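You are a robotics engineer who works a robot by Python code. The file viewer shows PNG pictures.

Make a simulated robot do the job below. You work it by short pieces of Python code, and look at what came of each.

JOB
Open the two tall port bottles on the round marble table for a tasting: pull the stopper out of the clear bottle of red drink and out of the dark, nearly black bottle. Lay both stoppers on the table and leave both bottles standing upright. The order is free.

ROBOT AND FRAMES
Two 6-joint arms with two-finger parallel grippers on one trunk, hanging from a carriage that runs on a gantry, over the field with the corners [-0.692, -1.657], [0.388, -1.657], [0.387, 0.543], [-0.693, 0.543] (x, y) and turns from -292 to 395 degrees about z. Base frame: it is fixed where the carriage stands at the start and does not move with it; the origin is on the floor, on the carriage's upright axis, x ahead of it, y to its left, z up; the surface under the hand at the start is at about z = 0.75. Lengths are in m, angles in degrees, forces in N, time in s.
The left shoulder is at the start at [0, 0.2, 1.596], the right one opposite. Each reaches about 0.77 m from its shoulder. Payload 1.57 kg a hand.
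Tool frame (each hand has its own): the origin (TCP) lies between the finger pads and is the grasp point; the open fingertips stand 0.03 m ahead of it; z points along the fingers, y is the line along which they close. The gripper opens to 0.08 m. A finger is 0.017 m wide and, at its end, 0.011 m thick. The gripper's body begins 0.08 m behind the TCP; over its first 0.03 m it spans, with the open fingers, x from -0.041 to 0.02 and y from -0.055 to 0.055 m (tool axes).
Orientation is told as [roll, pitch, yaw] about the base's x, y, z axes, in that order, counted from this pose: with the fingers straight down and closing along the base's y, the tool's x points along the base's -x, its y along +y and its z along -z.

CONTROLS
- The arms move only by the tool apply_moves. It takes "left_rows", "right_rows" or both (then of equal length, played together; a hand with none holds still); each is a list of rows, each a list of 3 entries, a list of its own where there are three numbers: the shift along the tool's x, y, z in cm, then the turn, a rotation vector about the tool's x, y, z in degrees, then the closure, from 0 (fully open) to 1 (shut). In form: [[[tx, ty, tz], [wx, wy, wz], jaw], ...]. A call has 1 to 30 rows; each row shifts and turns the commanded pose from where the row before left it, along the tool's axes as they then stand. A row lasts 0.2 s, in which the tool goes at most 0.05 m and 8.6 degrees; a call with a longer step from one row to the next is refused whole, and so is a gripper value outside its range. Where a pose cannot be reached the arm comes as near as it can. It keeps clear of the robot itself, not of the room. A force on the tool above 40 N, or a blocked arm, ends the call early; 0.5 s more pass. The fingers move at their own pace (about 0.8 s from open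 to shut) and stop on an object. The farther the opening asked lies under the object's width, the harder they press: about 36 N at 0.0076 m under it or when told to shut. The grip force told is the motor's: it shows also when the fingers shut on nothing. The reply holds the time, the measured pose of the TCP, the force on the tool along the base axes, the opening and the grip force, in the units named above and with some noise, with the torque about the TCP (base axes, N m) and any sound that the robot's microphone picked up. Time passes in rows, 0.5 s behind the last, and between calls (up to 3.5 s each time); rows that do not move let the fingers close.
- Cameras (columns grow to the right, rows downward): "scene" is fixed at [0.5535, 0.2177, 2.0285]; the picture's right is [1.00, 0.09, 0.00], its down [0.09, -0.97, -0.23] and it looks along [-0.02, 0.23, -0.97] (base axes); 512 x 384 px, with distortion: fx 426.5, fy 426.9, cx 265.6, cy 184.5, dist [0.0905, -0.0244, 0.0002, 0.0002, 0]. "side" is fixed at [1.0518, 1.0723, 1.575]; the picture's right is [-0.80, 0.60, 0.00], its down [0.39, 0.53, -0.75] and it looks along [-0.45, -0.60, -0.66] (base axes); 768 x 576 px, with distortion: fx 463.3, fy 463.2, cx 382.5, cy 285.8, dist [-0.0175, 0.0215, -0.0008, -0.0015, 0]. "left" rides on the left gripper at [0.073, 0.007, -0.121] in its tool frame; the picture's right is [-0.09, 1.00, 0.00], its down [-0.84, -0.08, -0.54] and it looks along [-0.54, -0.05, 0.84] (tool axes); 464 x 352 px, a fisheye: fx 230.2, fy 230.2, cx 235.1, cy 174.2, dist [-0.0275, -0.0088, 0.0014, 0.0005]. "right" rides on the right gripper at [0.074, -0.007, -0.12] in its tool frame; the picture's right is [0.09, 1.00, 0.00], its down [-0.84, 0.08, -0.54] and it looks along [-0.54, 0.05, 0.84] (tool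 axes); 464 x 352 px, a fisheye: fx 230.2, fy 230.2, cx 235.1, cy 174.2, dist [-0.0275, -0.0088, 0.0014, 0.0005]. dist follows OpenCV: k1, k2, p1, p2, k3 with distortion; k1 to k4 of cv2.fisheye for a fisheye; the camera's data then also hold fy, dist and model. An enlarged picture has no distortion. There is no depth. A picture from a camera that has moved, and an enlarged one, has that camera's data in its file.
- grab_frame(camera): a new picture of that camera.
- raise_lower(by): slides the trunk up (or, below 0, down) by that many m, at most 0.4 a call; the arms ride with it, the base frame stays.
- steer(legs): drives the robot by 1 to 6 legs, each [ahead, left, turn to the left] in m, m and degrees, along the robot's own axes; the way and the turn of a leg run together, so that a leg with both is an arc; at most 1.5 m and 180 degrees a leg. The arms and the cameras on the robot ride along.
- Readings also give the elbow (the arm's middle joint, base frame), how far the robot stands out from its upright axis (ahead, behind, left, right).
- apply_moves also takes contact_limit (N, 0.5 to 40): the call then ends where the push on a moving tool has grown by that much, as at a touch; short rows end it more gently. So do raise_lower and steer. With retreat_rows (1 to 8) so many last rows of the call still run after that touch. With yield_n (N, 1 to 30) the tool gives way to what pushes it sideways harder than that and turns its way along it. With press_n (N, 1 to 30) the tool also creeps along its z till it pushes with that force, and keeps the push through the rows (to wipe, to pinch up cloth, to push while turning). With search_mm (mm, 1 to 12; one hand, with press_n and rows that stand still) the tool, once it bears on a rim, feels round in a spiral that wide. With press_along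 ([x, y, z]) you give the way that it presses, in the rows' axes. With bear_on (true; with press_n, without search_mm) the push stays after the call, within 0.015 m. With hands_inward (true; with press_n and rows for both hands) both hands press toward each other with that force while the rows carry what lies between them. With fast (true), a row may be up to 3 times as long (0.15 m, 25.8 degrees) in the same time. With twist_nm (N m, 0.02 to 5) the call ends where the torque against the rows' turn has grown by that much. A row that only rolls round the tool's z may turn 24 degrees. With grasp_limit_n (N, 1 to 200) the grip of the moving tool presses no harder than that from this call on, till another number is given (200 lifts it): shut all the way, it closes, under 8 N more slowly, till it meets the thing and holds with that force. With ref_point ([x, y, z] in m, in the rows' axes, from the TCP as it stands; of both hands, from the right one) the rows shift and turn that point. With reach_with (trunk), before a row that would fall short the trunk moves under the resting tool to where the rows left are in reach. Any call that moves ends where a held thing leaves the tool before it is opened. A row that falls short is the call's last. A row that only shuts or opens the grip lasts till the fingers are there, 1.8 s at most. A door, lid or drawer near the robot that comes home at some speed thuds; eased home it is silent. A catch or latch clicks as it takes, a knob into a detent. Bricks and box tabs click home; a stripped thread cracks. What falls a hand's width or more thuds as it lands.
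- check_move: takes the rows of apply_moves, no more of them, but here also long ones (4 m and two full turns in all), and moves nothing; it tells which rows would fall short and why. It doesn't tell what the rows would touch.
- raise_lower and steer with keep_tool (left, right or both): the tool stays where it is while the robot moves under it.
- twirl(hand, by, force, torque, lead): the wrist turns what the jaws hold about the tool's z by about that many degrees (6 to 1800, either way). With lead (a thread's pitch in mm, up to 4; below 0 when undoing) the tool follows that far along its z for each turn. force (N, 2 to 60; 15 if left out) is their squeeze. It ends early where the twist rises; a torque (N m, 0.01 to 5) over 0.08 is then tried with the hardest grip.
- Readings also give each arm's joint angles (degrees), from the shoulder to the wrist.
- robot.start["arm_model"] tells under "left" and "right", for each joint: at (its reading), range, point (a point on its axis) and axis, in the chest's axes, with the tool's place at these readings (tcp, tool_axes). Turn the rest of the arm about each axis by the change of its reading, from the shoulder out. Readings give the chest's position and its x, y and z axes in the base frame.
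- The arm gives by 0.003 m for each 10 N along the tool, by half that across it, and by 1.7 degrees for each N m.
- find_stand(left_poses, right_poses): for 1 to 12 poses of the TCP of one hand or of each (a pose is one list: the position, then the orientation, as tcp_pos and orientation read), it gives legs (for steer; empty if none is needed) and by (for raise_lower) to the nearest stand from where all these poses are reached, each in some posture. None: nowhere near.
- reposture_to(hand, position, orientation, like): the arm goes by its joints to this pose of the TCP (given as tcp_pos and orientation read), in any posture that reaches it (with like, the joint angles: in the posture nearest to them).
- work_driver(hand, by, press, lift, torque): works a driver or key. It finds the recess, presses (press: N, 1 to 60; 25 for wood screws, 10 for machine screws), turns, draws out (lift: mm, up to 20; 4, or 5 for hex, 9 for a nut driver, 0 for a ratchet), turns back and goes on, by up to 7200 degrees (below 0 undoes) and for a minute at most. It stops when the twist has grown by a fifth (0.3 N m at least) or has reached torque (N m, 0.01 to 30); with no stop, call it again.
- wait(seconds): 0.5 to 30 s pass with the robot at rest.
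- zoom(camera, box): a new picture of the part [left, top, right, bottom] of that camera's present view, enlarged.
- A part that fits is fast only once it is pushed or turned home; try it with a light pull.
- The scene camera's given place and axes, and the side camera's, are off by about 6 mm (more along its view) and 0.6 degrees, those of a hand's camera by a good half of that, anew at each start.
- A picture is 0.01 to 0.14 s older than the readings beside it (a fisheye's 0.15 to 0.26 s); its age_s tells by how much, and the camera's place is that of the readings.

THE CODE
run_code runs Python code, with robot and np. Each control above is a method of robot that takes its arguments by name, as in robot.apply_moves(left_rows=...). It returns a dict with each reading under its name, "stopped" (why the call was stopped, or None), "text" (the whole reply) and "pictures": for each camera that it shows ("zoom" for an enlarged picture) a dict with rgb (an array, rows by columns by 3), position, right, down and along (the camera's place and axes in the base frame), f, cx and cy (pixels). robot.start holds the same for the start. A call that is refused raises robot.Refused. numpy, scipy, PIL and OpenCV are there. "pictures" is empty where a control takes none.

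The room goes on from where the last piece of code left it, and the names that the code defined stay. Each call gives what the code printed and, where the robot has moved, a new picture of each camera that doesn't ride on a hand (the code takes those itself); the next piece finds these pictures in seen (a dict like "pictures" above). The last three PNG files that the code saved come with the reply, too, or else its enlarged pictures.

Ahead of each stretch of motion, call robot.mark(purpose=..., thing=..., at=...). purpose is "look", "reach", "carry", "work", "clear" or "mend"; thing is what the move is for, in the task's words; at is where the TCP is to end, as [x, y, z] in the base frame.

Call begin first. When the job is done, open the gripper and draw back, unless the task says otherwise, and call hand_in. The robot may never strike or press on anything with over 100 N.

Request:
begin()

```text
The code runs in /workdir/runs/start0.
time_s: 0.0
left_tcp_pos: [0.3209, 0.2007, 1.0009]
left_orientation: [0.0, -28.8, 0.0]
left_force: [-0.6, 0.0, -0.5]
left_ft_torque: [-0.04, -0.03, 0.01]
left_opening: 0.0801
left_gripper_force: 0.0
left_joint angles: [0.0, -7.3, 0.0, 82.1, 0.0, -46.2, 0.0]
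left_elbow: [-0.0039, 0.1962, 1.2919]
right_tcp_pos: [0.336, 0.0104, 1.0002]
right_orientation: [0.0, 0.1, 0.0]
right_force: [0.4, -0.2, -0.2]
right_ft_torque: [-0.03, 0.0, 0.01]
right_opening: 0.08
right_gripper_force: 0.1
right_joint angles: [-32.0, 40.6, 0.0, 14.4, 0.0, -55.0, 32.0]
right_elbow: [0.1895, -0.0857, 1.3866]
trunk travel left (down, up): [-0.595, 0.041]
robot x, y, heading: [0.0035, 0.0008, 0.2]
stands out: [0.386, 0.094, 0.263, 0.287]
chest position: [-0.0002, -0.0003, 1.5948]
chest axes: [[1.0, 0.0, 0.0], [0.0, 1.0, 0.0], [0.0, 0.0, 1.0]]
at 0 s; pictures: scene, side
```

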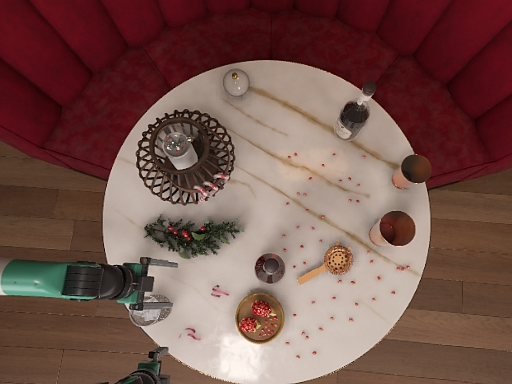

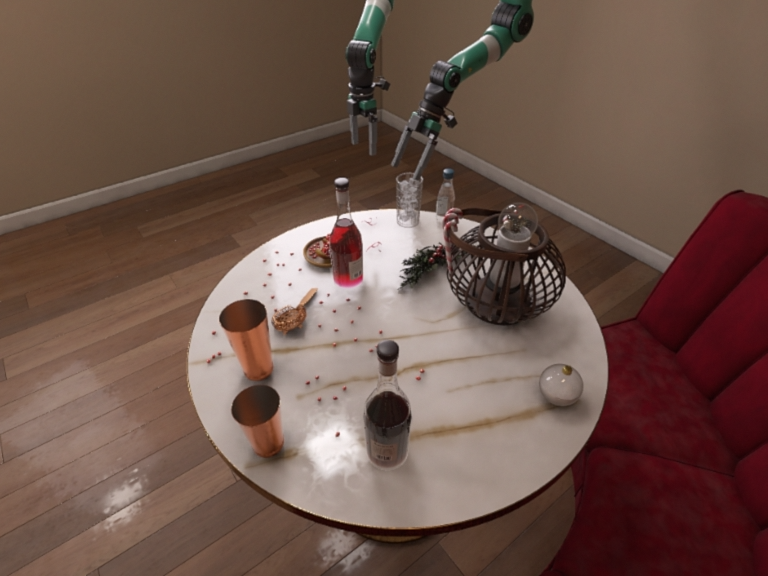

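```python
import json
from PIL import Image
print(robot.start.keys())
for k,v in robot.start['pictures'].items():
    print(k,{a:b for a,b in v.items() if a!='rgb'})
print(json.dumps(robot.start['arm_model'],default=str))
Z={}
def zoom(name,cam,box):
    r=robot.zoom(camera=cam,box=box)
    p=r['pictures']['zoom']; Z[name]=p
    Image.fromarray(p['rgb']).save(name+'.png')
    print(name,p['rgb'].shape,{a:b for a,b in p.items() if a!='rgb'})
zoom('s_red','side',[270,165,430,295])
zoom('s_dark','side',[300,335,480,475])
zoom('t_red','scene',[225,230,310,300])
```

```text
dict_keys(['stopped', 'text', 'time_s', 'left_tcp_pos', 'left_orientation', 'left_force', 'left_ft_torque', 'left_opening', 'left_gripper_force', 'left_joint angles', 'left_elbow', 'right_tcp_pos', 'right_orientation', 'right_force', 'right_ft_torque', 'right_opening', 'right_gripper_force', 'right_joint angles', 'right_elbow', 'trunk travel left (down, up)', 'robot x, y, heading', 'stands out', 'chest position', 'chest axes', 'pictures', 'arm_model'])
scene {'position': array([0.5535, 0.2177, 2.0285]), 'right': array([0.9961, 0.0879, 0.    ]), 'down': array([ 0.0856, -0.9699, -0.2281]), 'along': array([-0.02  ,  0.2272, -0.9736]), 'f': 426.5, 'cx': 265.6, 'cy': 184.5, 'fy': 426.9, 'dist': array([ 0.0905, -0.0244,  0.0002,  0.0002,  0.    ]), 'model': 'radial', 'age_s': 0.101}
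right {'position': array([0.2625, 0.0036, 1.1206]), 'right': array([-9.100e-02,  9.958e-01, -1.000e-04]), 'down': array([0.8367, 0.0766, 0.5422]), 'along': array([ 0.5399,  0.0492, -0.8403]), 'f': 230.2, 'cx': 235.1, 'cy': 174.2, 'fy': 230.2, 'dist': array([-0.0275, -0.0088,  0.0014,  0.0005]), 'model': 'fisheye', 'age_s': 0.199}
left {'position': array([0.1981, 0.207 , 1.0696]), 'right': array([0.0815, 0.9957, 0.0439]), 'down': array([ 0.476 , -0.0776,  0.876 ]), 'along': array([ 0.8757, -0.0505, -0.4803]), 'f': 230.2, 'cx': 235.1, 'cy': 174.2, 'fy': 230.2, 'dist': array([-0.0275, -0.0088,  0.0014,  0.0005]), 'model': 'fisheye', 'age_s': 0.167}
side {'position': array([1.0518, 1.0723, 1.575 ]), 'right': array([-0.8024,  0.5968,  0.    ]), 'down': array([ 0.3938,  0.5295, -0.7514]), 'along': array([-0.4484, -0.6029, -0.6599]), 'f': 463.3, 'cx': 382.5, 'cy': 285.8, 'fy': 463.2, 'dist': array([-0.0175,  0.0215, -0.0008, -0.0015,  0.    ]), 'model': 'radial', 'age_s': 0.053}
{"left": {"at": [0.0, -7.27, 0.0, 82.11, 0.0, -46.19, -0.01], "range": [[-107.0, 107.0], [-66.0, 124.0], [0.0, 0.0], [2.0, 147.0], [-164.0, 164.0], [-55.0, 115.0], [-172.0, 172.0]], "point": [[0.0, 0.1996, 0.0952], [0.0, 0.1996, 0.0], [-0.0115, 0.1996, -0.0901], [-0.0052, 0.1996, -0.3047], [0.0587, 0.1996, -0.3566], [0.213, 0.1996, -0.3984], [0.2466, 0.1996, -0.4598]], "axis": [[0.0, 0.0, 1.0], [0.0001, -1.0, 0.0], [0.0, 0.0, 0.0], [0.0001, -1.0, 0.0], [-0.9652, 0.0, 0.2614], [0.0001, -1.0, 0.0], [-0.4795, 0.0, 0.8775]], "slides": [false, false, false, false, false, false, false], "tcp": [0.3209, 0.1996, -0.5958], "tool_axes": [[-0.8775, 0.0001, -0.4795], [0.0001, 1.0, 0.0], [0.4795, 0.0, -0.8775]]}, "right": {"at": [-31.98, 40.58, 0.0, 14.43, 0.0, -55.0, 31.98], "range": [[-107.0, 107.0], [-66.0, 124.0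], [0.0, 0.0], [2.0, 147.0], [-164.0, 164.0], [-55.0, 115.0], [-172.0, 172.0]], "point": [[0.0, -0.1996, 0.0952], [0.0, -0.1996, 0.0], [0.0501, -0.1683, -0.069], [0.1886, -0.0818, -0.2083], [0.2247, -0.0593, -0.2788], [0.3358, 0.0101, -0.3705], [0.3358, 0.0101, -0.4405]], "axis": [[0.0, 0.0, -1.0], [0.5297, -0.8482, 0.0], [0.0, 0.0, 0.0], [0.5297, -0.8482, 0.0], [0.6949, 0.4339, -0.5735], [0.5297, -0.8482, 0.0001], [0.0001, 0.0, -1.0]], "slides": [false, false, false, false, false, false, false], "tcp": [0.3358, 0.0101, -0.5955], "tool_axes": [[-1.0, 0.0, -0.0001], [0.0, 1.0, 0.0], [0.0001, 0.0, -1.0]]}}
s_red (576, 768, 3) {'position': array([1.0518, 1.0723, 1.575 ]), 'right': array([-0.8024,  0.5968,  0.    ]), 'down': array([ 0.3938,  0.5295, -0.7514]), 'along': array([-0.4484, -0.6029, -0.6599]), 'f': 2049.4, 'cx': 527.4, 'cy': 535.0, 'age_s': 0.053}
s_dark (576, 768, 3) {'position': array([1.0518, 1.0723, 1.575 ]), 'right': array([-0.8024,  0.5968,  0.    ]), 'down': array([ 0.3938,  0.5295, -0.7514]), 'along': array([-0.4484, -0.6029, -0.6599]), 'f': 1893.7, 'cx': 352.3, 'cy': -201.2, 'age_s': 0.053}
t_red (384, 512, 3) {'position': array([0.5535, 0.2177, 2.0285]), 'right': array([0.9961, 0.0879, 0.    ]), 'down': array([ 0.0856, -0.9699, -0.2281]), 'along': array([-0.02  ,  0.2272, -0.9736]), 'f': 2362.8, 'cx': 245.5, 'cy': -251.5, 'age_s': 0.101}
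at 0 s; pictures: s_red.png, s_dark.png, t_red.png
```

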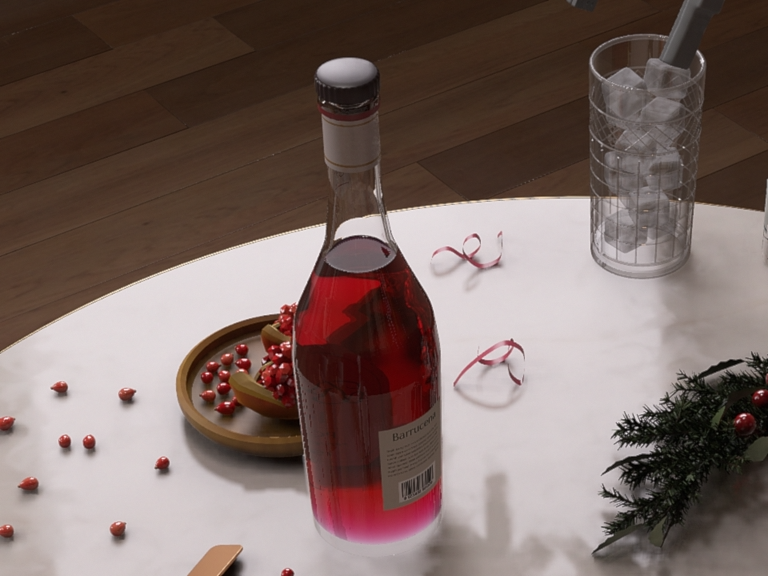

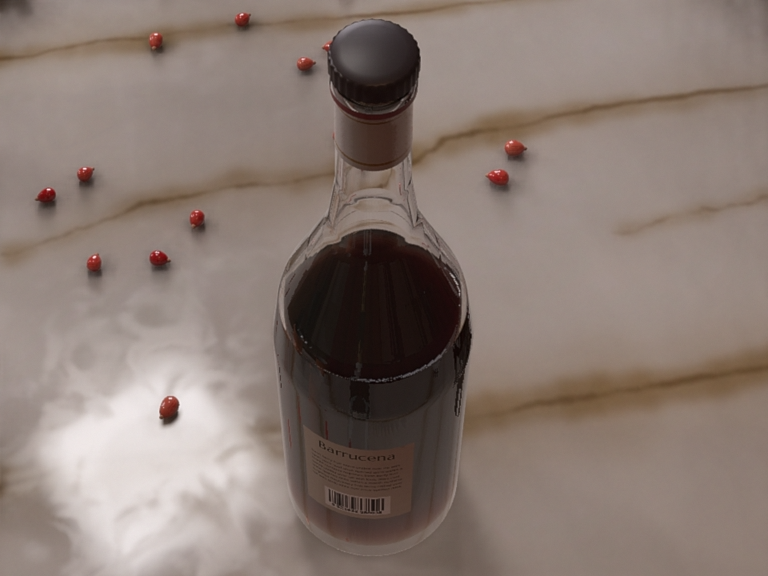

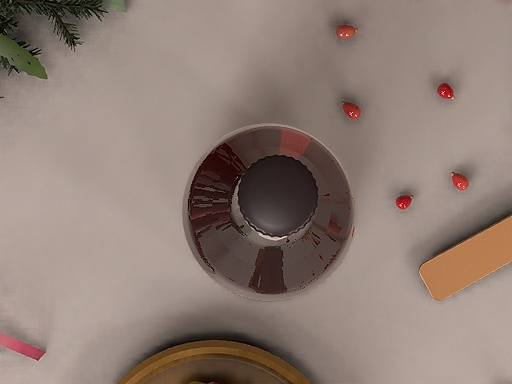

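```python
zoom('t_dark','scene',[310,70,400,150])
for c in ['left','right']:
    p=robot.start['pictures'][c]
    Image.fromarray(p['rgb']).resize((928,704),Image.LANCZOS).save(c+'0.png')
```

```text
t_dark (384, 512, 3) {'position': array([0.5535, 0.2177, 2.0285]), 'right': array([0.9961, 0.0879, 0.    ]), 'down': array([ 0.0856, -0.9699, -0.2281]), 'along': array([-0.02  ,  0.2272, -0.9736]), 'f': 2061.4, 'cx': -172.3, 'cy': 549.0, 'age_s': 0.101}
at 0 s; pictures: t_dark.png, left0.png, right0.png
```

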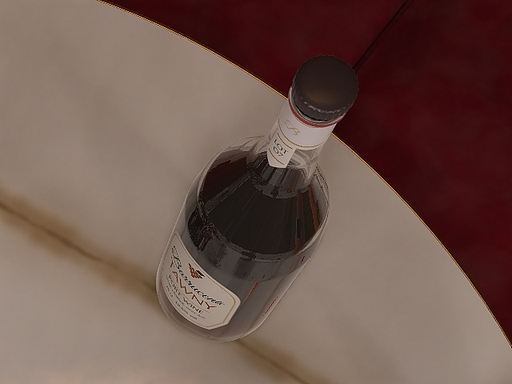

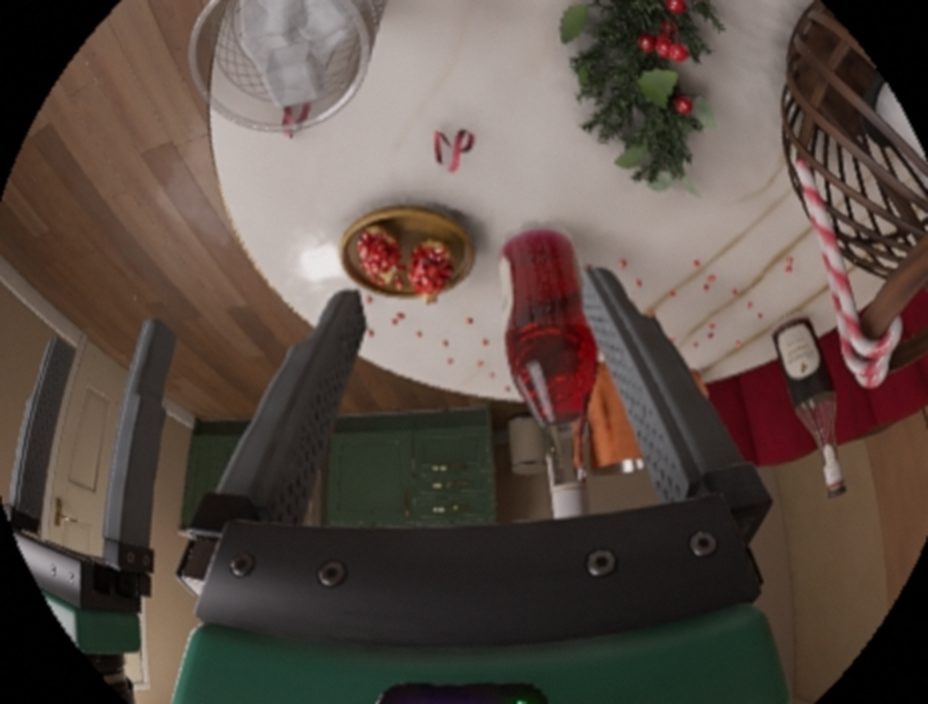

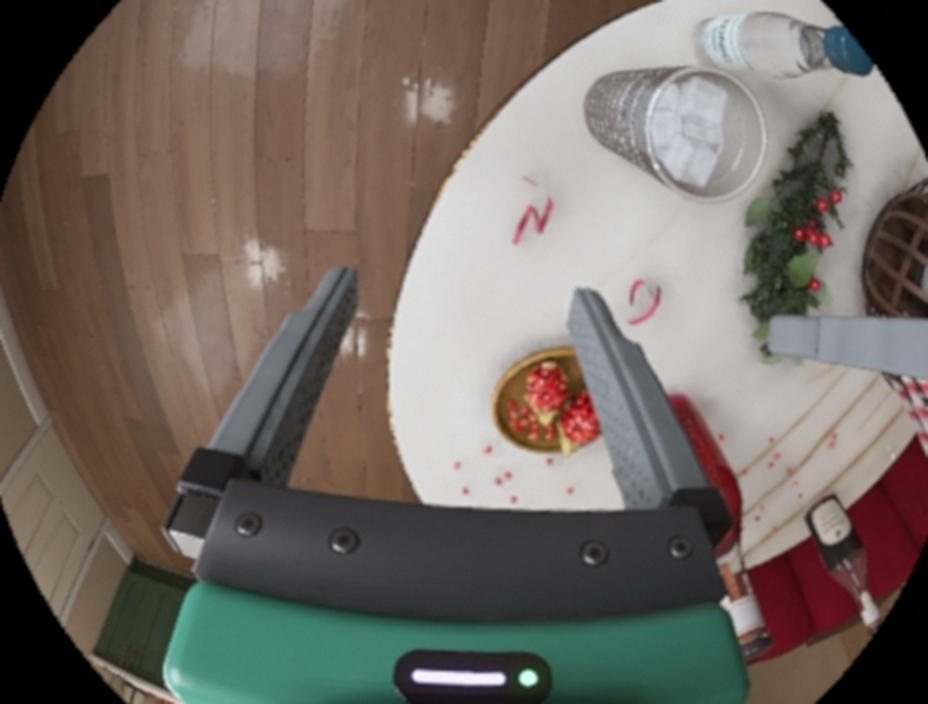

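```python
import cv2
from scipy.spatial.transform import Rotation as Rot
np.set_printoptions(precision=4,suppress=True)
def ray(p,u,v):
    K=np.array([[p['f'],0,p['cx']],[0,p.get('fy',p['f']),p['cy']],[0,0,1.]])
    pt=np.array([[[u,v]]],float)
    if p.get('model')=='fisheye': x,y=cv2.fisheye.undistortPoints(pt,K,np.array(p['dist'],float)).ravel()
    elif 'dist' in p: x,y=cv2.undistortPoints(pt,K,np.array(p['dist'],float)).ravel()
    else: x,y=(u-p['cx'])/p['f'],(v-p['cy'])/p['f']
    d=x*np.array(p['right'])+y*np.array(p['down'])+np.array(p['along'])
    return np.array(p['position']),d/np.linalg.norm(d)
def proj(p,P):
    P=np.atleast_2d(P)-np.array(p['position'])
    c=np.stack([P@p['right'],P@p['down'],P@p['along']],1)
    K=np.array([[p['f'],0,p['cx']],[0,p.get('fy',p['f']),p['cy']],[0,0,1.]])
    if p.get('model')=='fisheye': o=cv2.fisheye.projectPoints(c.reshape(-1,1,3),np.zeros(3),np.zeros(3),K,np.array(p['dist'],float))[0]
    else: o=cv2.projectPoints(c,np.zeros(3),np.zeros(3),K,np.array(p.get('dist',np.zeros(5)),float))[0]
    return o.reshape(-1,2)
def tri(*rs):
    A=np.zeros((3,3));b=np.zeros(3)
    for o,d in rs:
        M=np.eye(3)-np.outer(d,d);A+=M;b+=M@o
    P=np.linalg.solve(A,b)
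    return P,[round(float(np.linalg.norm(np.cross(P-o,d))),4) for o,d in rs]
def onz(p,u,v,z):
    o,d=ray(p,u,v);return o+d*(z-o[2])/d[2]
S=robot.start['pictures']; sc=S['scene']; sd=S['side']; L0=S['left']; R0=S['right']
print('red cap top',tri(ray(Z['s_red'],347,73),ray(Z['t_red'],278,194)))
print('dark cap top',tri(ray(Z['s_dark'],374,53),ray(Z['t_dark'],326,82)))
print('berries')
print(tri(ray(Z['s_red'],287,573),ray(Z['t_red'],351,110)))
print(tri(ray(Z['s_red'],230,548),ray(Z['t_red'],428,281)))
for z in (0.75,):
  print('red base',onz(Z['s_red'],378,522,z),'dark base',onz(Z['s_dark'],372,490,z), onz(Z['t_dark'],208,290,z))
print('glass',onz(Z['s_red'],640,250,.75),onz(R0,305,52,.75), tri(ray(Z['s_red'],647,57),ray(R0,353,66),ray(L0,141,20)))
print('small bottle',tri(ray(sd,448,172),ray(R0,427,25)), onz(sd,444,214,.75))
print('cup1',tri(ray(sd,243,315),ray(sc,397,228)),'cup2',tri(ray(sd,256,404),ray(sc,416,168)))
print('bauble',tri(ray(sd,561,385),ray(sc,236,82)))
print('lantern bulb',tri(ray(sd,518,221),ray(sc,175,144)))
print('dark by L0',tri(ray(Z['s_dark'],374,53),ray(L0,418,247)),tri(ray(Z['t_dark'],326,82),ray(L0,418,247)))
zoom('s_all','side',[380,160,600,330])
zoom('t_all','scene',[120,100,270,260])
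zoom('t_mid','scene',[200,120,440,380])
```

```text
red cap top (array([0.563 , 0.2609, 1.0613]), [0.0002, 0.0002])
dark cap top (array([0.7699, 0.7122, 1.0509]), [0.0034, 0.0034])
berries
(array([0.6227, 0.3078, 0.7861]), [0.0258, 0.0258])
(array([0.6487, 0.236 , 0.7642]), [0.0014, 0.0014])
red base [0.5577 0.2541 0.75  ] dark base [0.7754 0.716  0.75  ] [0.7605 0.7119 0.75  ]
glass [0.2389 0.1161 0.75  ] [0.2595 0.1152 0.75  ] (array([0.2552, 0.1301, 0.9055]), [0.0095, 0.0107, 0.0099])
small bottle (array([0.1761, 0.201 , 0.9332]), [0.0091, 0.0091]) [0.1163 0.1526 0.75  ]
cup1 (array([0.8813, 0.3886, 0.9268]), [0.0045, 0.0045]) cup2 (array([0.9429, 0.5651, 0.8855]), [0.0057, 0.0057])
bauble (array([0.4072, 0.8266, 0.7908]), [0.001, 0.001])
lantern bulb (array([0.2899, 0.5476, 0.9974]), [0.0065, 0.0065])
dark by L0 (array([0.7725, 0.7091, 1.0494]), [0.0006, 0.0006]) (array([0.7695, 0.7109, 1.0505]), [0.0041, 0.0041])
s_all (576, 768, 3) {'position': array([1.0518, 1.0723, 1.575 ]), 'right': array([-0.8024,  0.5968,  0.    ]), 'down': array([ 0.3938,  0.5295, -0.7514]), 'along': array([-0.4484, -0.6029, -0.6599]), 'f': 1562.8, 'cx': 19.4, 'cy': 425.9, 'age_s': 0.053}
t_all (384, 512, 3) {'position': array([0.5535, 0.2177, 2.0285]), 'right': array([0.9961, 0.0879, 0.    ]), 'down': array([ 0.0856, -0.9699, -0.2281]), 'along': array([-0.02  ,  0.2272, -0.9736]), 'f': 1028.1, 'cx': 424.4, 'cy': 202.6, 'age_s': 0.101}
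t_mid (384, 512, 3) {'position': array([0.5535, 0.2177, 2.0285]), 'right': array([0.9961, 0.0879, 0.    ]), 'down': array([ 0.0856, -0.9699, -0.2281]), 'along': array([-0.02  ,  0.2272, -0.9736]), 'f': 639.9, 'cx': 176.1, 'cy': 96.3, 'age_s': 0.101}
at 0 s; pictures: s_all.png, t_all.png, t_mid.png
```

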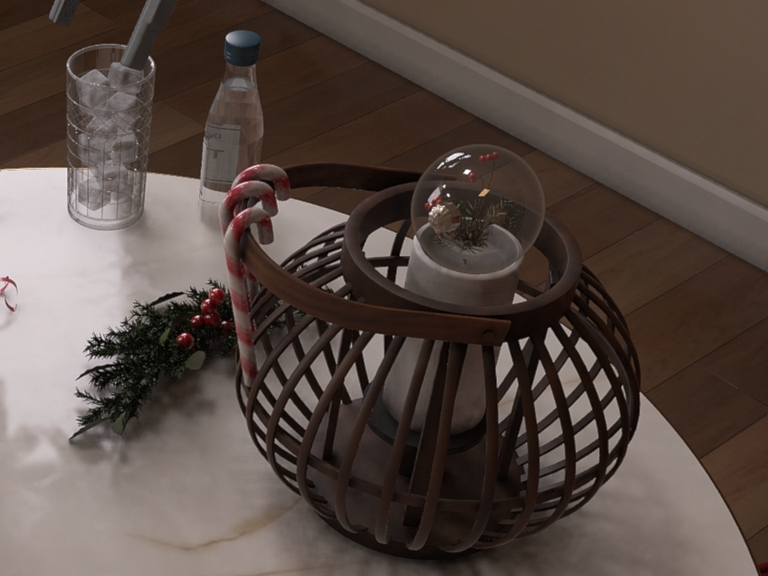

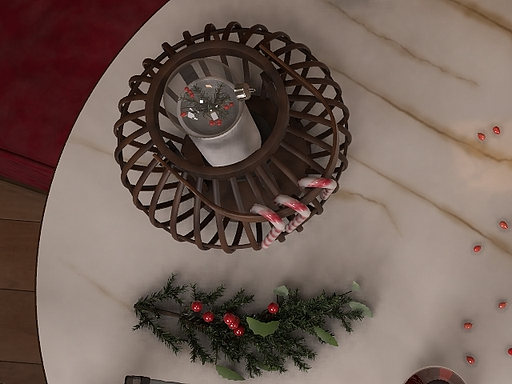

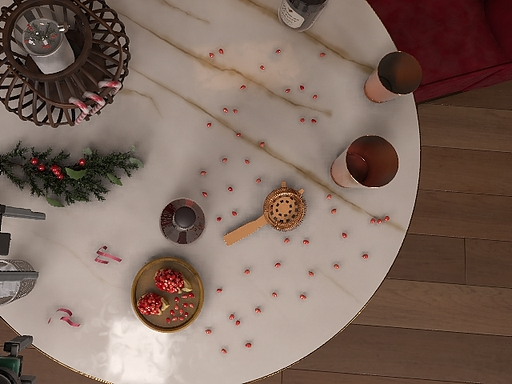

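```python
def z6(name,cam,u,v,k=6):
    W,H={'side':(768,576),'scene':(512,384),'left':(464,352),'right':(464,352)}[cam]
    w,h=W/k/2,H/k/2
    zoom(name,cam,[int(u-w),int(v-h),int(u+w),int(v+h)])
z6('s_red6','side',342,205); z6('s_dark6','side',388,375); z6('s_fing','side',392,148)
def crop(name,box,k,out):
    im=Image.fromarray(Z[name]['rgb']).crop(box); im=im.resize((im.width*k,im.height*k),Image.BICUBIC)
    a=np.asarray(im).astype(float)/255; Image.fromarray((255*a**0.6).astype(np.uint8)).save(out)
crop('s_red6',(284,100,484,370),3,'c1.png'); crop('s_dark6',(264,60,504,380),3,'c2.png')
Image.fromarray(Z['s_fing']['rgb']).save('c3.png')
```

```text
s_red6 (576, 768, 3) {'position': array([1.0518, 1.0723, 1.575 ]), 'right': array([-0.8024,  0.5968,  0.    ]), 'down': array([ 0.3938,  0.5295, -0.7514]), 'along': array([-0.4484, -0.6029, -0.6599]), 'f': 2776.1, 'cx': 626.4, 'cy': 772.3, 'age_s': 0.053}
s_dark6 (576, 768, 3) {'position': array([1.0518, 1.0723, 1.575 ]), 'right': array([-0.8024,  0.5968,  0.    ]), 'down': array([ 0.3938,  0.5295, -0.7514]), 'along': array([-0.4484, -0.6029, -0.6599]), 'f': 2766.6, 'cx': 350.5, 'cy': -246.1, 'age_s': 0.053}
s_fing (576, 768, 3) {'position': array([1.0518, 1.0723, 1.575 ]), 'right': array([-0.8024,  0.5968,  0.    ]), 'down': array([ 0.3938,  0.5295, -0.7514]), 'along': array([-0.4484, -0.6029, -0.6599]), 'f': 2769.0, 'cx': 326.0, 'cy': 1112.8, 'age_s': 0.053}
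at 0 s; pictures: c1.png, c2.png, c3.png
```

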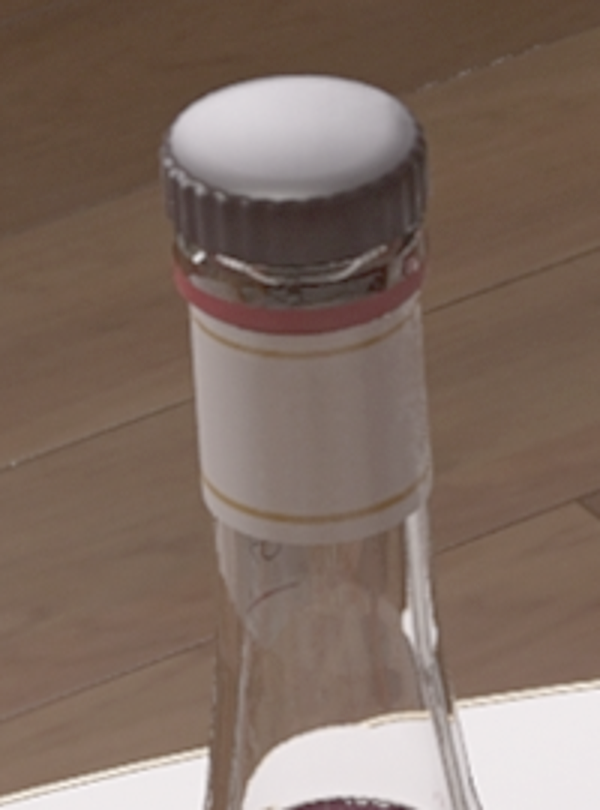

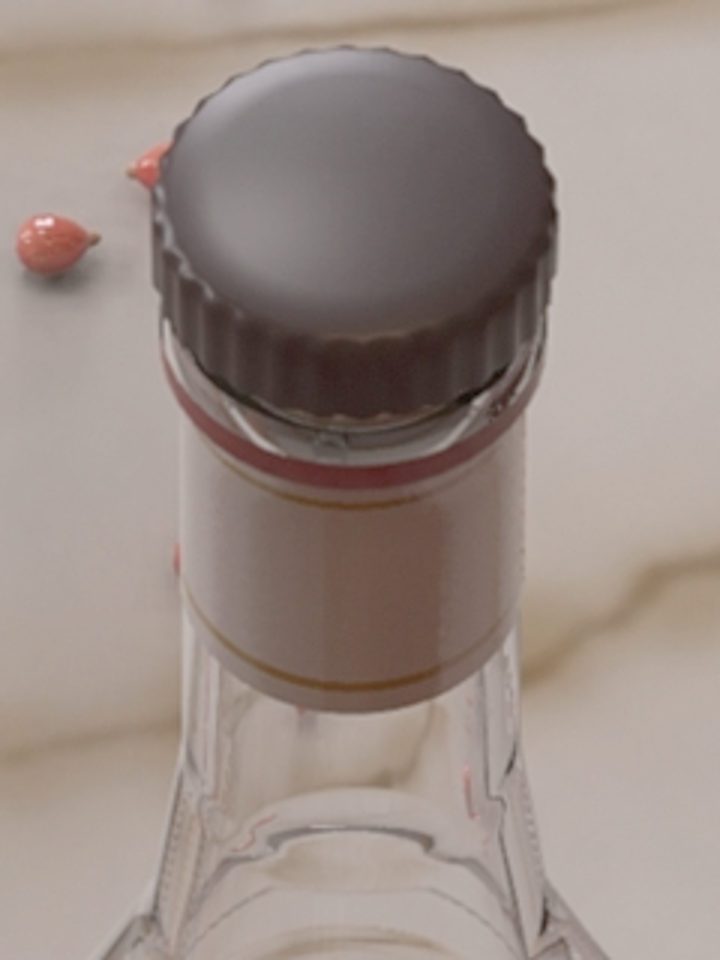

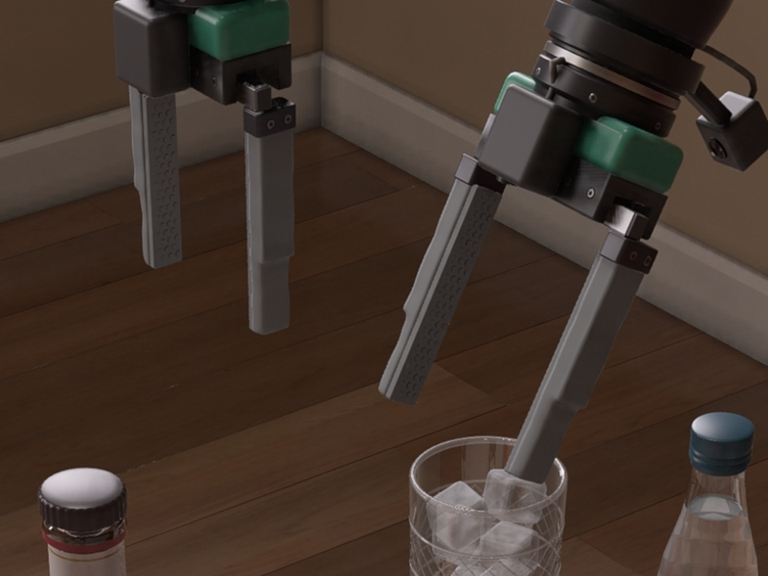

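```python
from PIL import ImageDraw
R00=np.diag([-1.,1,-1])
def Rof(o): return Rot.from_euler('xyz',o,degrees=True).as_matrix()@R00
def oof(R): return Rot.from_matrix(R@R00.T).as_euler('xyz',degrees=True)
def pose(r,h): return np.array(r[h+'_tcp_pos']),Rof(r[h+'_orientation'])
print(pose(robot.start,'left')[1].T)
def finger_lines(P,R,op):
    out=[]
    for s in (-1,1):
        c=[np.array([x,s*(op/2+y),0.03]) for x,y in ((-.0085,0),(.0085,0),(.0085,.011),(-.0085,.011),(-.0085,0))]
        out.append(np.array([P+R@q for q in c]))
        for x in (-.0085,.0085):
            out.append(np.array([P+R@np.array([x,s*op/2,z]) for z in np.linspace(.03,-.06,8)]))
    return out
def overlay(p,lines,out,k=1,gamma=.7,box=None):
    a=(255*(p['rgb']/255.)**gamma).astype(np.uint8)
    im=Image.fromarray(a); im=im.resize((im.width*k,im.height*k),Image.BICUBIC); d=ImageDraw.Draw(im)
    for l in lines:
        q=(proj(p,l)+.5)*k-.5
        d.line([tuple(x) for x in q],fill=(0,255,0),width=1)
    if box: im=im.crop([b*k for b in box])
    im.save(out)
fl=finger_lines(*pose(robot.start,'left'),.08)+finger_lines(*pose(robot.start,'right'),.08)
z6('t_fing','scene',160,280)
z6('t_fing2','scene',160,351)
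overlay(Z['s_fing'],fl,'c1.png',2,box=(100,150,600,520)); overlay(Z['t_fing'],fl,'c2.png',2); overlay(Z['t_fing2'],fl,'c3.png',2)
```

```text
[[-0.8763  0.     -0.4818]
 [ 0.      1.      0.    ]
 [ 0.4818  0.     -0.8763]]
t_fing (384, 512, 3) {'position': array([0.5535, 0.2177, 2.0285]), 'right': array([0.9961, 0.0879, 0.    ]), 'down': array([ 0.0856, -0.9699, -0.2281]), 'along': array([-0.02  ,  0.2272, -0.9736]), 'f': 2582.0, 'cx': 891.0, 'cy': -379.6, 'age_s': 0.101}
t_fing2 (384, 512, 3) {'position': array([0.5535, 0.2177, 2.0285]), 'right': array([0.9961, 0.0879, 0.    ]), 'down': array([ 0.0856, -0.9699, -0.2281]), 'along': array([-0.02  ,  0.2272, -0.9736]), 'f': 2611.4, 'cx': 893.7, 'cy': -807.3, 'age_s': 0.101}
at 0 s; pictures: c1.png, c2.png, c3.png
```

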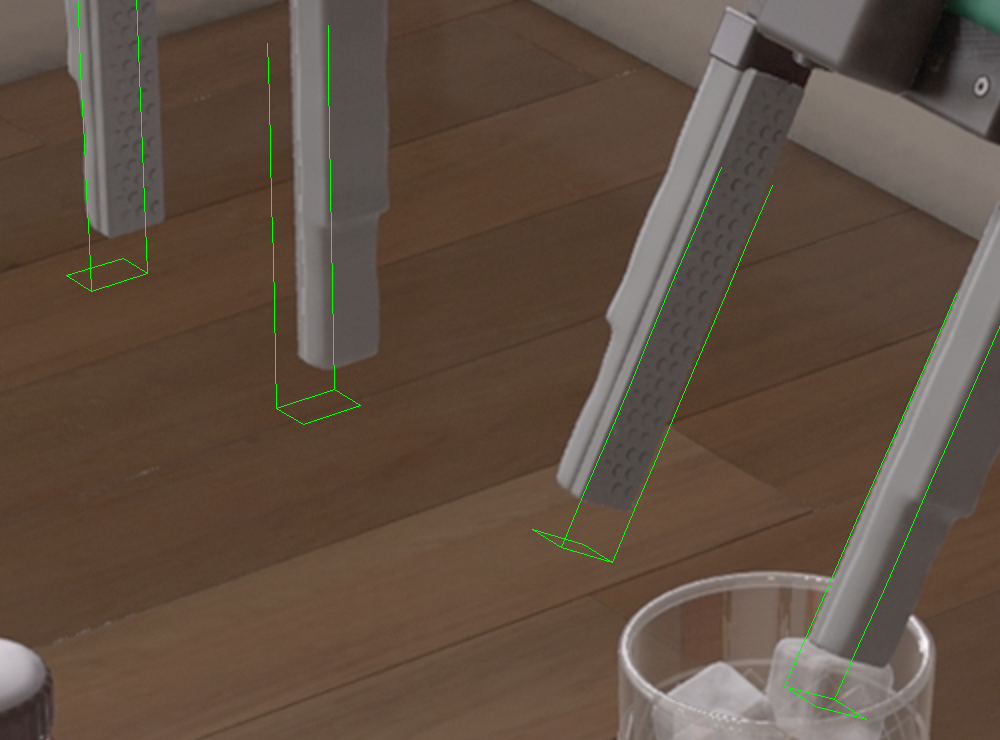

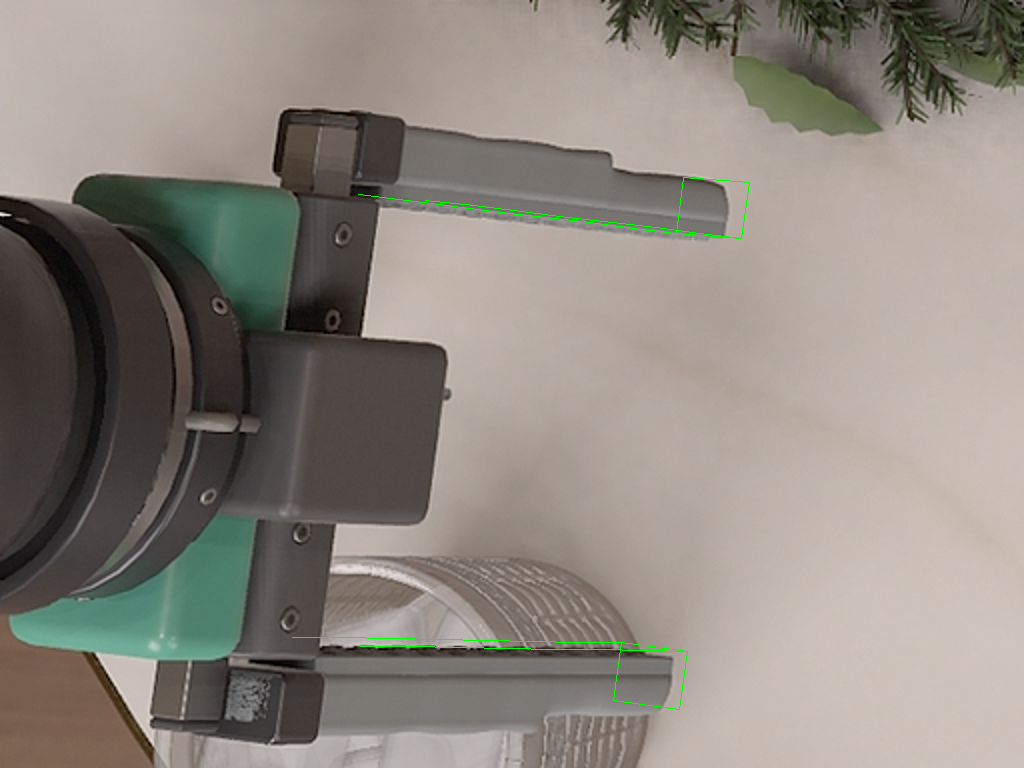

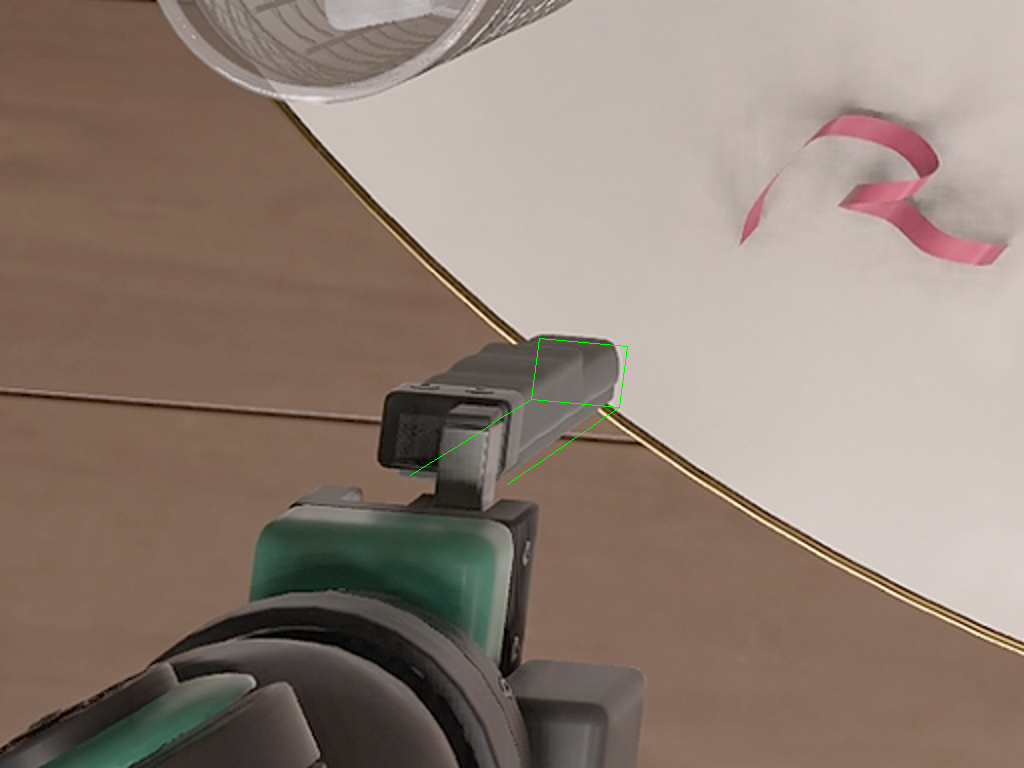

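```python
zoom('l_f','left',[120,100,360,280]); zoom('r_f','right',[120,100,360,280])
overlay(Z['l_f'],finger_lines(*pose(robot.start,'left'),.08),'c1.png',2); overlay(Z['r_f'],finger_lines(*pose(robot.start,'right'),.08),'c2.png',2)
z6('l_d','left',408,205,3)
overlay(Z['l_d'],[],'c3.png',2)
```

```text
l_f (464, 464, 3) {'position': array([0.1981, 0.207 , 1.0696]), 'right': array([0.0815, 0.9957, 0.0439]), 'down': array([ 0.476 , -0.0776,  0.876 ]), 'along': array([ 0.8757, -0.0505, -0.4803]), 'f': 362.5, 'cx': 219.8, 'cy': 197.2, 'age_s': 0.167}
r_f (464, 464, 3) {'position': array([0.2625, 0.0036, 1.1206]), 'right': array([-0.091 ,  0.9958, -0.0001]), 'down': array([0.8367, 0.0766, 0.5422]), 'along': array([ 0.5399,  0.0492, -0.8403]), 'f': 362.5, 'cx': 219.8, 'cy': 197.2, 'age_s': 0.199}
Traceback (most recent call last):
  File "code6", line 4, in <module>
    z6('l_d','left',408,205,3)
    ~~^^^^^^^^^^^^^^^^^^^^^^^^
  File "code4", line 5, in z6
    zoom(name,cam,[int(u-w),int(v-h),int(u+w),int(v+h)])
    ~~~~^^^^^^^^^^^^^^^^^^^^^^^^^^^^^^^^^^^^^^^^^^^^^^^^
  File "code1", line 10, in zoom
    r=robot.zoom(camera=cam,box=box)
Refused: 485 is not a number from 0 to 464
at 0 s; pictures: r_f.png, c1.png, c2.png
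```

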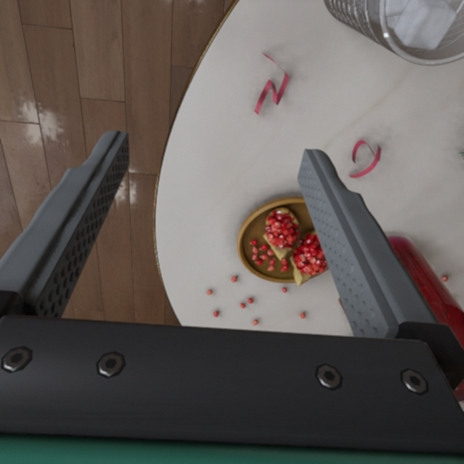

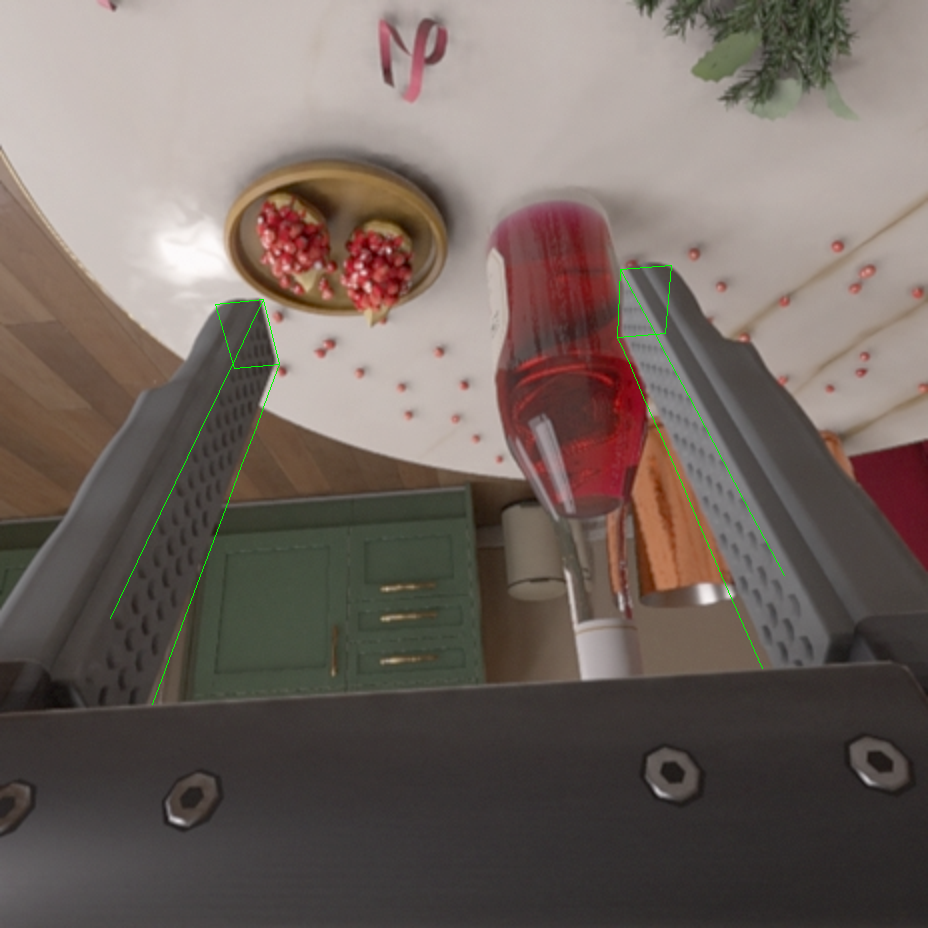

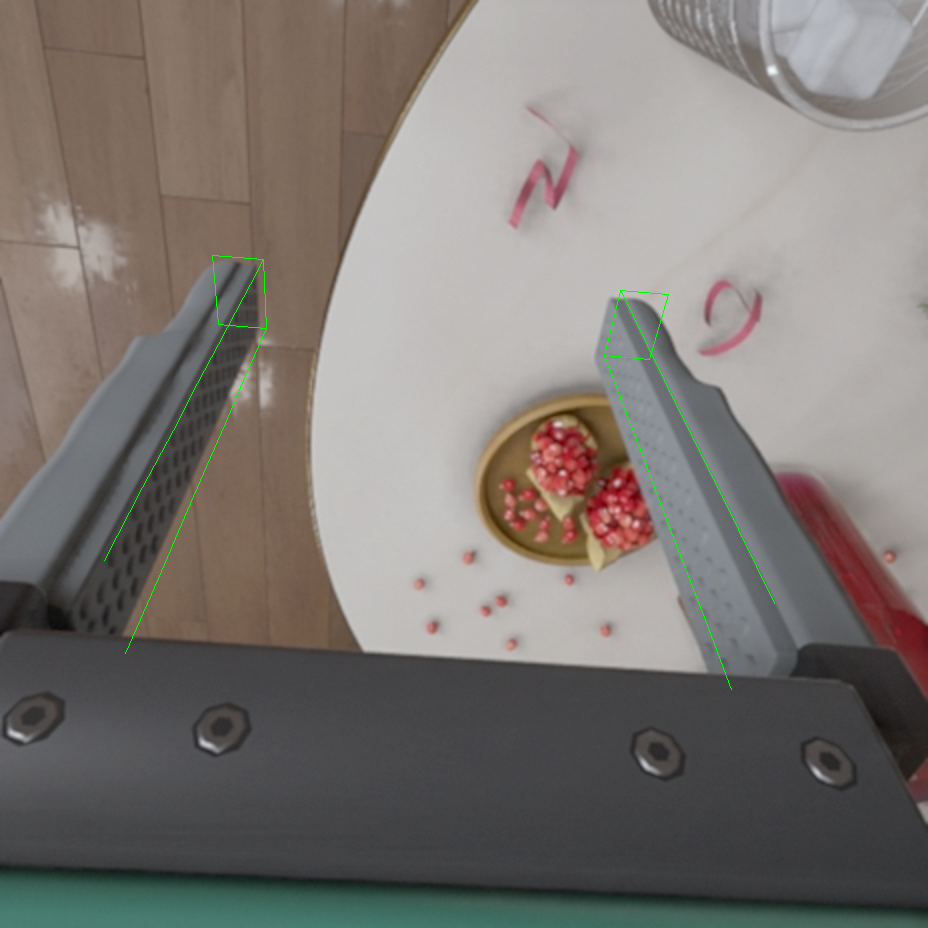

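```python
from scipy import ndimage as ndi
import io,contextlib
def zq(name,cam,box):
    r=robot.zoom(camera=cam,box=box); Z[name]=r['pictures']['zoom']; return Z[name]
def blobs(p,amin=8,amax=900):
    a=p['rgb'].astype(float); r,g,b=a[...,0],a[...,1],a[...,2]
    m=(r>1.55*g)&(r>1.5*b)&(r>60)
    m=ndi.binary_fill_holes(ndi.binary_closing(m,iterations=1))
    lab,n=ndi.label(m); out=[]
    for i,s in enumerate(ndi.find_objects(lab)):
        mm=lab[s]==i+1; A=mm.sum(); h,w=mm.shape
        if amin<A<amax and 0.55<h/w<1.8 and A/(h*w)>.55 and s[0].start>0 and s[1].start>0 and s[0].stop<a.shape[0] and s[1].stop<a.shape[1]:
            cy,cx=ndi.center_of_mass(mm); 
            P=onz(p,cx+s[1].start,cy+s[0].start,.754)
            out.append((cx+s[1].start,cy+s[0].start,P))
    return out
zq('tb1','scene',[270,140,400,240]);zq('tb2','scene',[270,220,410,300]);zq('tb3','scene',[270,285,400,370])
zq('sb1','side',[195,240,345,370]);zq('sb2','side',[290,290,440,445])
B={}
for k in ['tb1','tb2','tb3','sb1','sb2','l_f','r_f']:
    B[k]=blobs(Z[k]); print(k,len(B[k]))
import matplotlib; matplotlib.use('Agg'); import matplotlib.pyplot as plt
plt.figure(figsize=(9,10))
for k,c in zip(B,'bbbrrgk'):
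    P=np.array([x[2] for x in B[k]]); plt.plot(P[:,0],P[:,1],c+'.')
plt.axis('equal');plt.xlim(.5,1.05);plt.ylim(-.05,.7);plt.grid();plt.savefig('c1.png')
```

```text
tb1 19
tb2 27
tb3 25
sb1 29
sb2 25
l_f 23
r_f 11
Traceback (most recent call last):
  File "code7", line 23, in <module>
    import matplotlib; matplotlib.use('Agg'); import matplotlib.pyplot as plt
    ^^^^^^^^^^^^^^^^^
ModuleNotFoundError: No module named 'matplotlib'
at 0 s; pictures: 018_zoom.png, 019_zoom.png, 020_zoom.png
```

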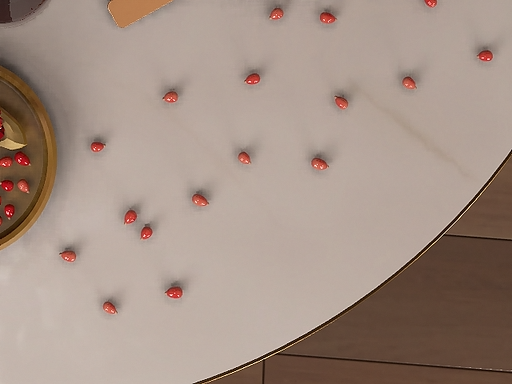

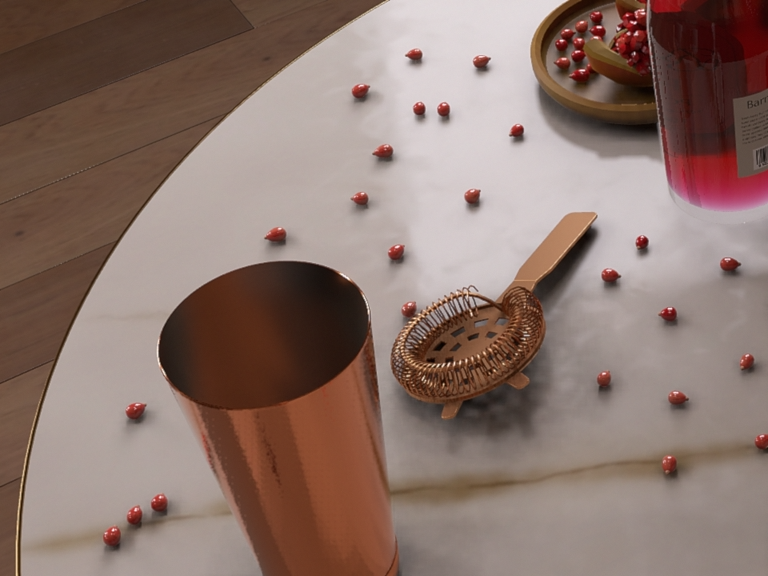

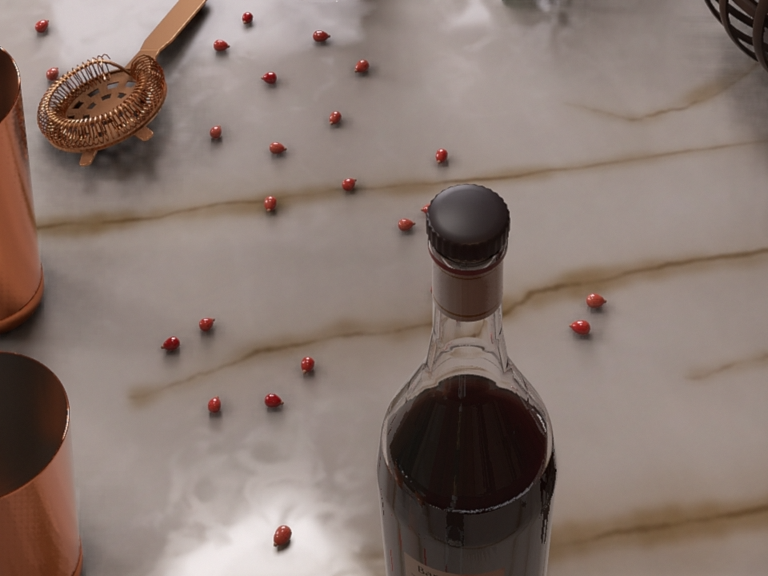

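```python
from scipy.optimize import least_squares
camof={'tb1':'scene','tb2':'scene','tb3':'scene','sb1':'side','sb2':'side','l_f':'left','r_f':'right','s_fing':'side','t_fing':'scene','t_fing2':'scene','s_red6':'side','s_dark6':'side','s_red':'side','s_dark':'side','t_red':'scene','t_dark':'scene'}
cams=['scene','side','left','right']
def corr(p,c):
    q=dict(p); Rm=Rot.from_rotvec(c[3:]).as_matrix()
    q['position']=np.array(p['position'])+c[:3]
    for k in ('right','down','along'): q[k]=Rm@np.array(p[k])
    return q
PL,RL=pose(robot.start,'left');PR,RR=pose(robot.start,'right')
F=[('s_fing',PR+RR@[-.0085,-.04,.03],(155,268.5)),('s_fing',PR+RR@[.0085,-.04,.03],(182,260.5)),
('s_fing',PL+RL@[-.0085,-.04,.03],(390.5,399)),('s_fing',PL+RL@[.0085,-.04,.03],(415,406)),('s_fing',PR+RR@[-.0085,.04,.03],(249.5,327.5)),
('t_fing',PL+RL@[-.0085,.04,.03],(362.5,118)),('t_fing',PL+RL@[-.0085,-.04,.03],(336.5,329)),('t_fing2',PR+RR@[-.0085,.04,.03],(305.5,201)),
('l_f',PL+RL@[.0085,-.04,.03],(130.3,149.3)),('l_f',PL+RL@[.0085,.04,.03],(309.5,133.5)),('l_f',PL+RL@[-.0085,.04,.03],(308.7,167.5)),('l_f',PL+RL@[-.0085,-.04,.03],(138.5,181.5)),
('r_f',PR+RR@[.0085,-.04,.03],(128,132.5)),('r_f',PR+RR@[.0085,.04,.03],(305,148.8)),('r_f',PR+RR@[-.0085,.04,.03],(297.5,179)),('r_f',PR+RR@[-.0085,-.04,.03],(129,164))]
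# seeds from the scene camera
seeds=[]
for k in ['tb1','tb2','tb3']:
    for u,v,P in B[k]:
        if np.hypot(P[0]-.54,P[1]-.10)<.085 or np.hypot(P[0]-.563,P[1]-.26)<.05: continue
        if not any(np.linalg.norm(P-s[3])<.003 for s in seeds): seeds.append((k,u,v,P))
print(len(seeds))
x=np.zeros(25); x[24]=.754
def seedP(x): return np.array([onz(corr(Z[k],x[:6]),u,v,x[24]) for k,u,v,_ in seeds])
def match(x,tol):
    SP=seedP(x); M=[]
    for k in ['sb1','sb2','l_f','r_f']:
        i=cams.index(camof[k]); p=corr(Z[k],x[6*i:6*i+6])
        for u,v,_ in B[k]:
            P=onz(p,u,v,x[24]); d=np.linalg.norm(SP-P,axis=1); j=d.argmin()
            if d[j]<tol: M.append((k,j,u,v))
    return M
def res(x,M):
    r=[]; SP=seedP(x)
    for i in range(4):
        s=1 if i<2 else .55
        r+=list(x[6*i:6*i+3]/(.005*s))+list(x[6*i+3:6*i+6]/(np.radians(.45)*s))
    for k,P,uv in F:
        i=cams.index(camof[k]); p=corr(Z[k],x[6*i:6*i+6]); dist=np.linalg.norm(P-p['position'])
        r+=list((proj(p,P)[0]-uv)/p['f']*dist/.0008)
    for k,j,u,v in M:
        i=cams.index(camof[k]); p=corr(Z[k],x[6*i:6*i+6]); dist=np.linalg.norm(SP[j]-p['position'])
        r+=list((proj(p,SP[j])[0]-(u,v))/p['f']*dist/.0009)
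    return np.array(r)
M=[]
x=least_squares(res,x,args=(M,)).x; x[24]=.754
for tol in (.018,.01,.006,.005):
    M=match(x,tol); sol=least_squares(res,x,args=(M,),loss='soft_l1',x_scale=.005); x=sol.x
    print(tol,len(M),np.sqrt(np.mean(sol.fun**2)),x[24])
print(x[:24].reshape(4,6)*[1000,1000,1000,57.3,57.3,57.3])
from collections import Counter; print(Counter(m[0] for m in M))
CC={c:x[6*i:6*i+6].copy() for i,c in enumerate(cams)}
def cz(k): return corr(Z[k],CC[camof[k]])
print('red cap top',tri(ray(cz('s_red6'),284+296/3,100+135/3),ray(cz('t_red'),278,195)))
print('dark cap top',tri(ray(cz('s_dark6'),264+356/3,60+195/3),ray(cz('t_dark'),326,84)))
print('red base',onz(cz('s_red'),378,522,x[24]-.004))
```

```text
51
0.018 76 2.0693620138516606 0.7528200845702603
0.01 75 0.5907836911083049 0.7530644497174883
0.006 75 0.5907836911083049 0.7530644497174883
0.005 75 0.5907836911083049 0.7530644497174883
[[-4.617  -0.8032  8.0777 -0.0394 -0.5046 -0.5997]
 [-3.1355 -1.4873 -2.9062  0.243  -0.4227  0.1956]
 [ 0.2576  0.0651  0.5502  0.0666  0.0864 -0.0506]
 [-2.345   0.2194  1.5146  0.2684 -0.1457  0.6143]]
Counter({'sb1': 25, 'sb2': 23, 'l_f': 18, 'r_f': 9})
red cap top (array([0.5671, 0.2601, 1.0522]), [0.0006, 0.0006])
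dark cap top (array([0.7783, 0.7145, 1.0506]), [0.0003, 0.0003])
red base [0.5687 0.2633 0.7491]
at 0 s; pictures: none, as the robot has not moved
```

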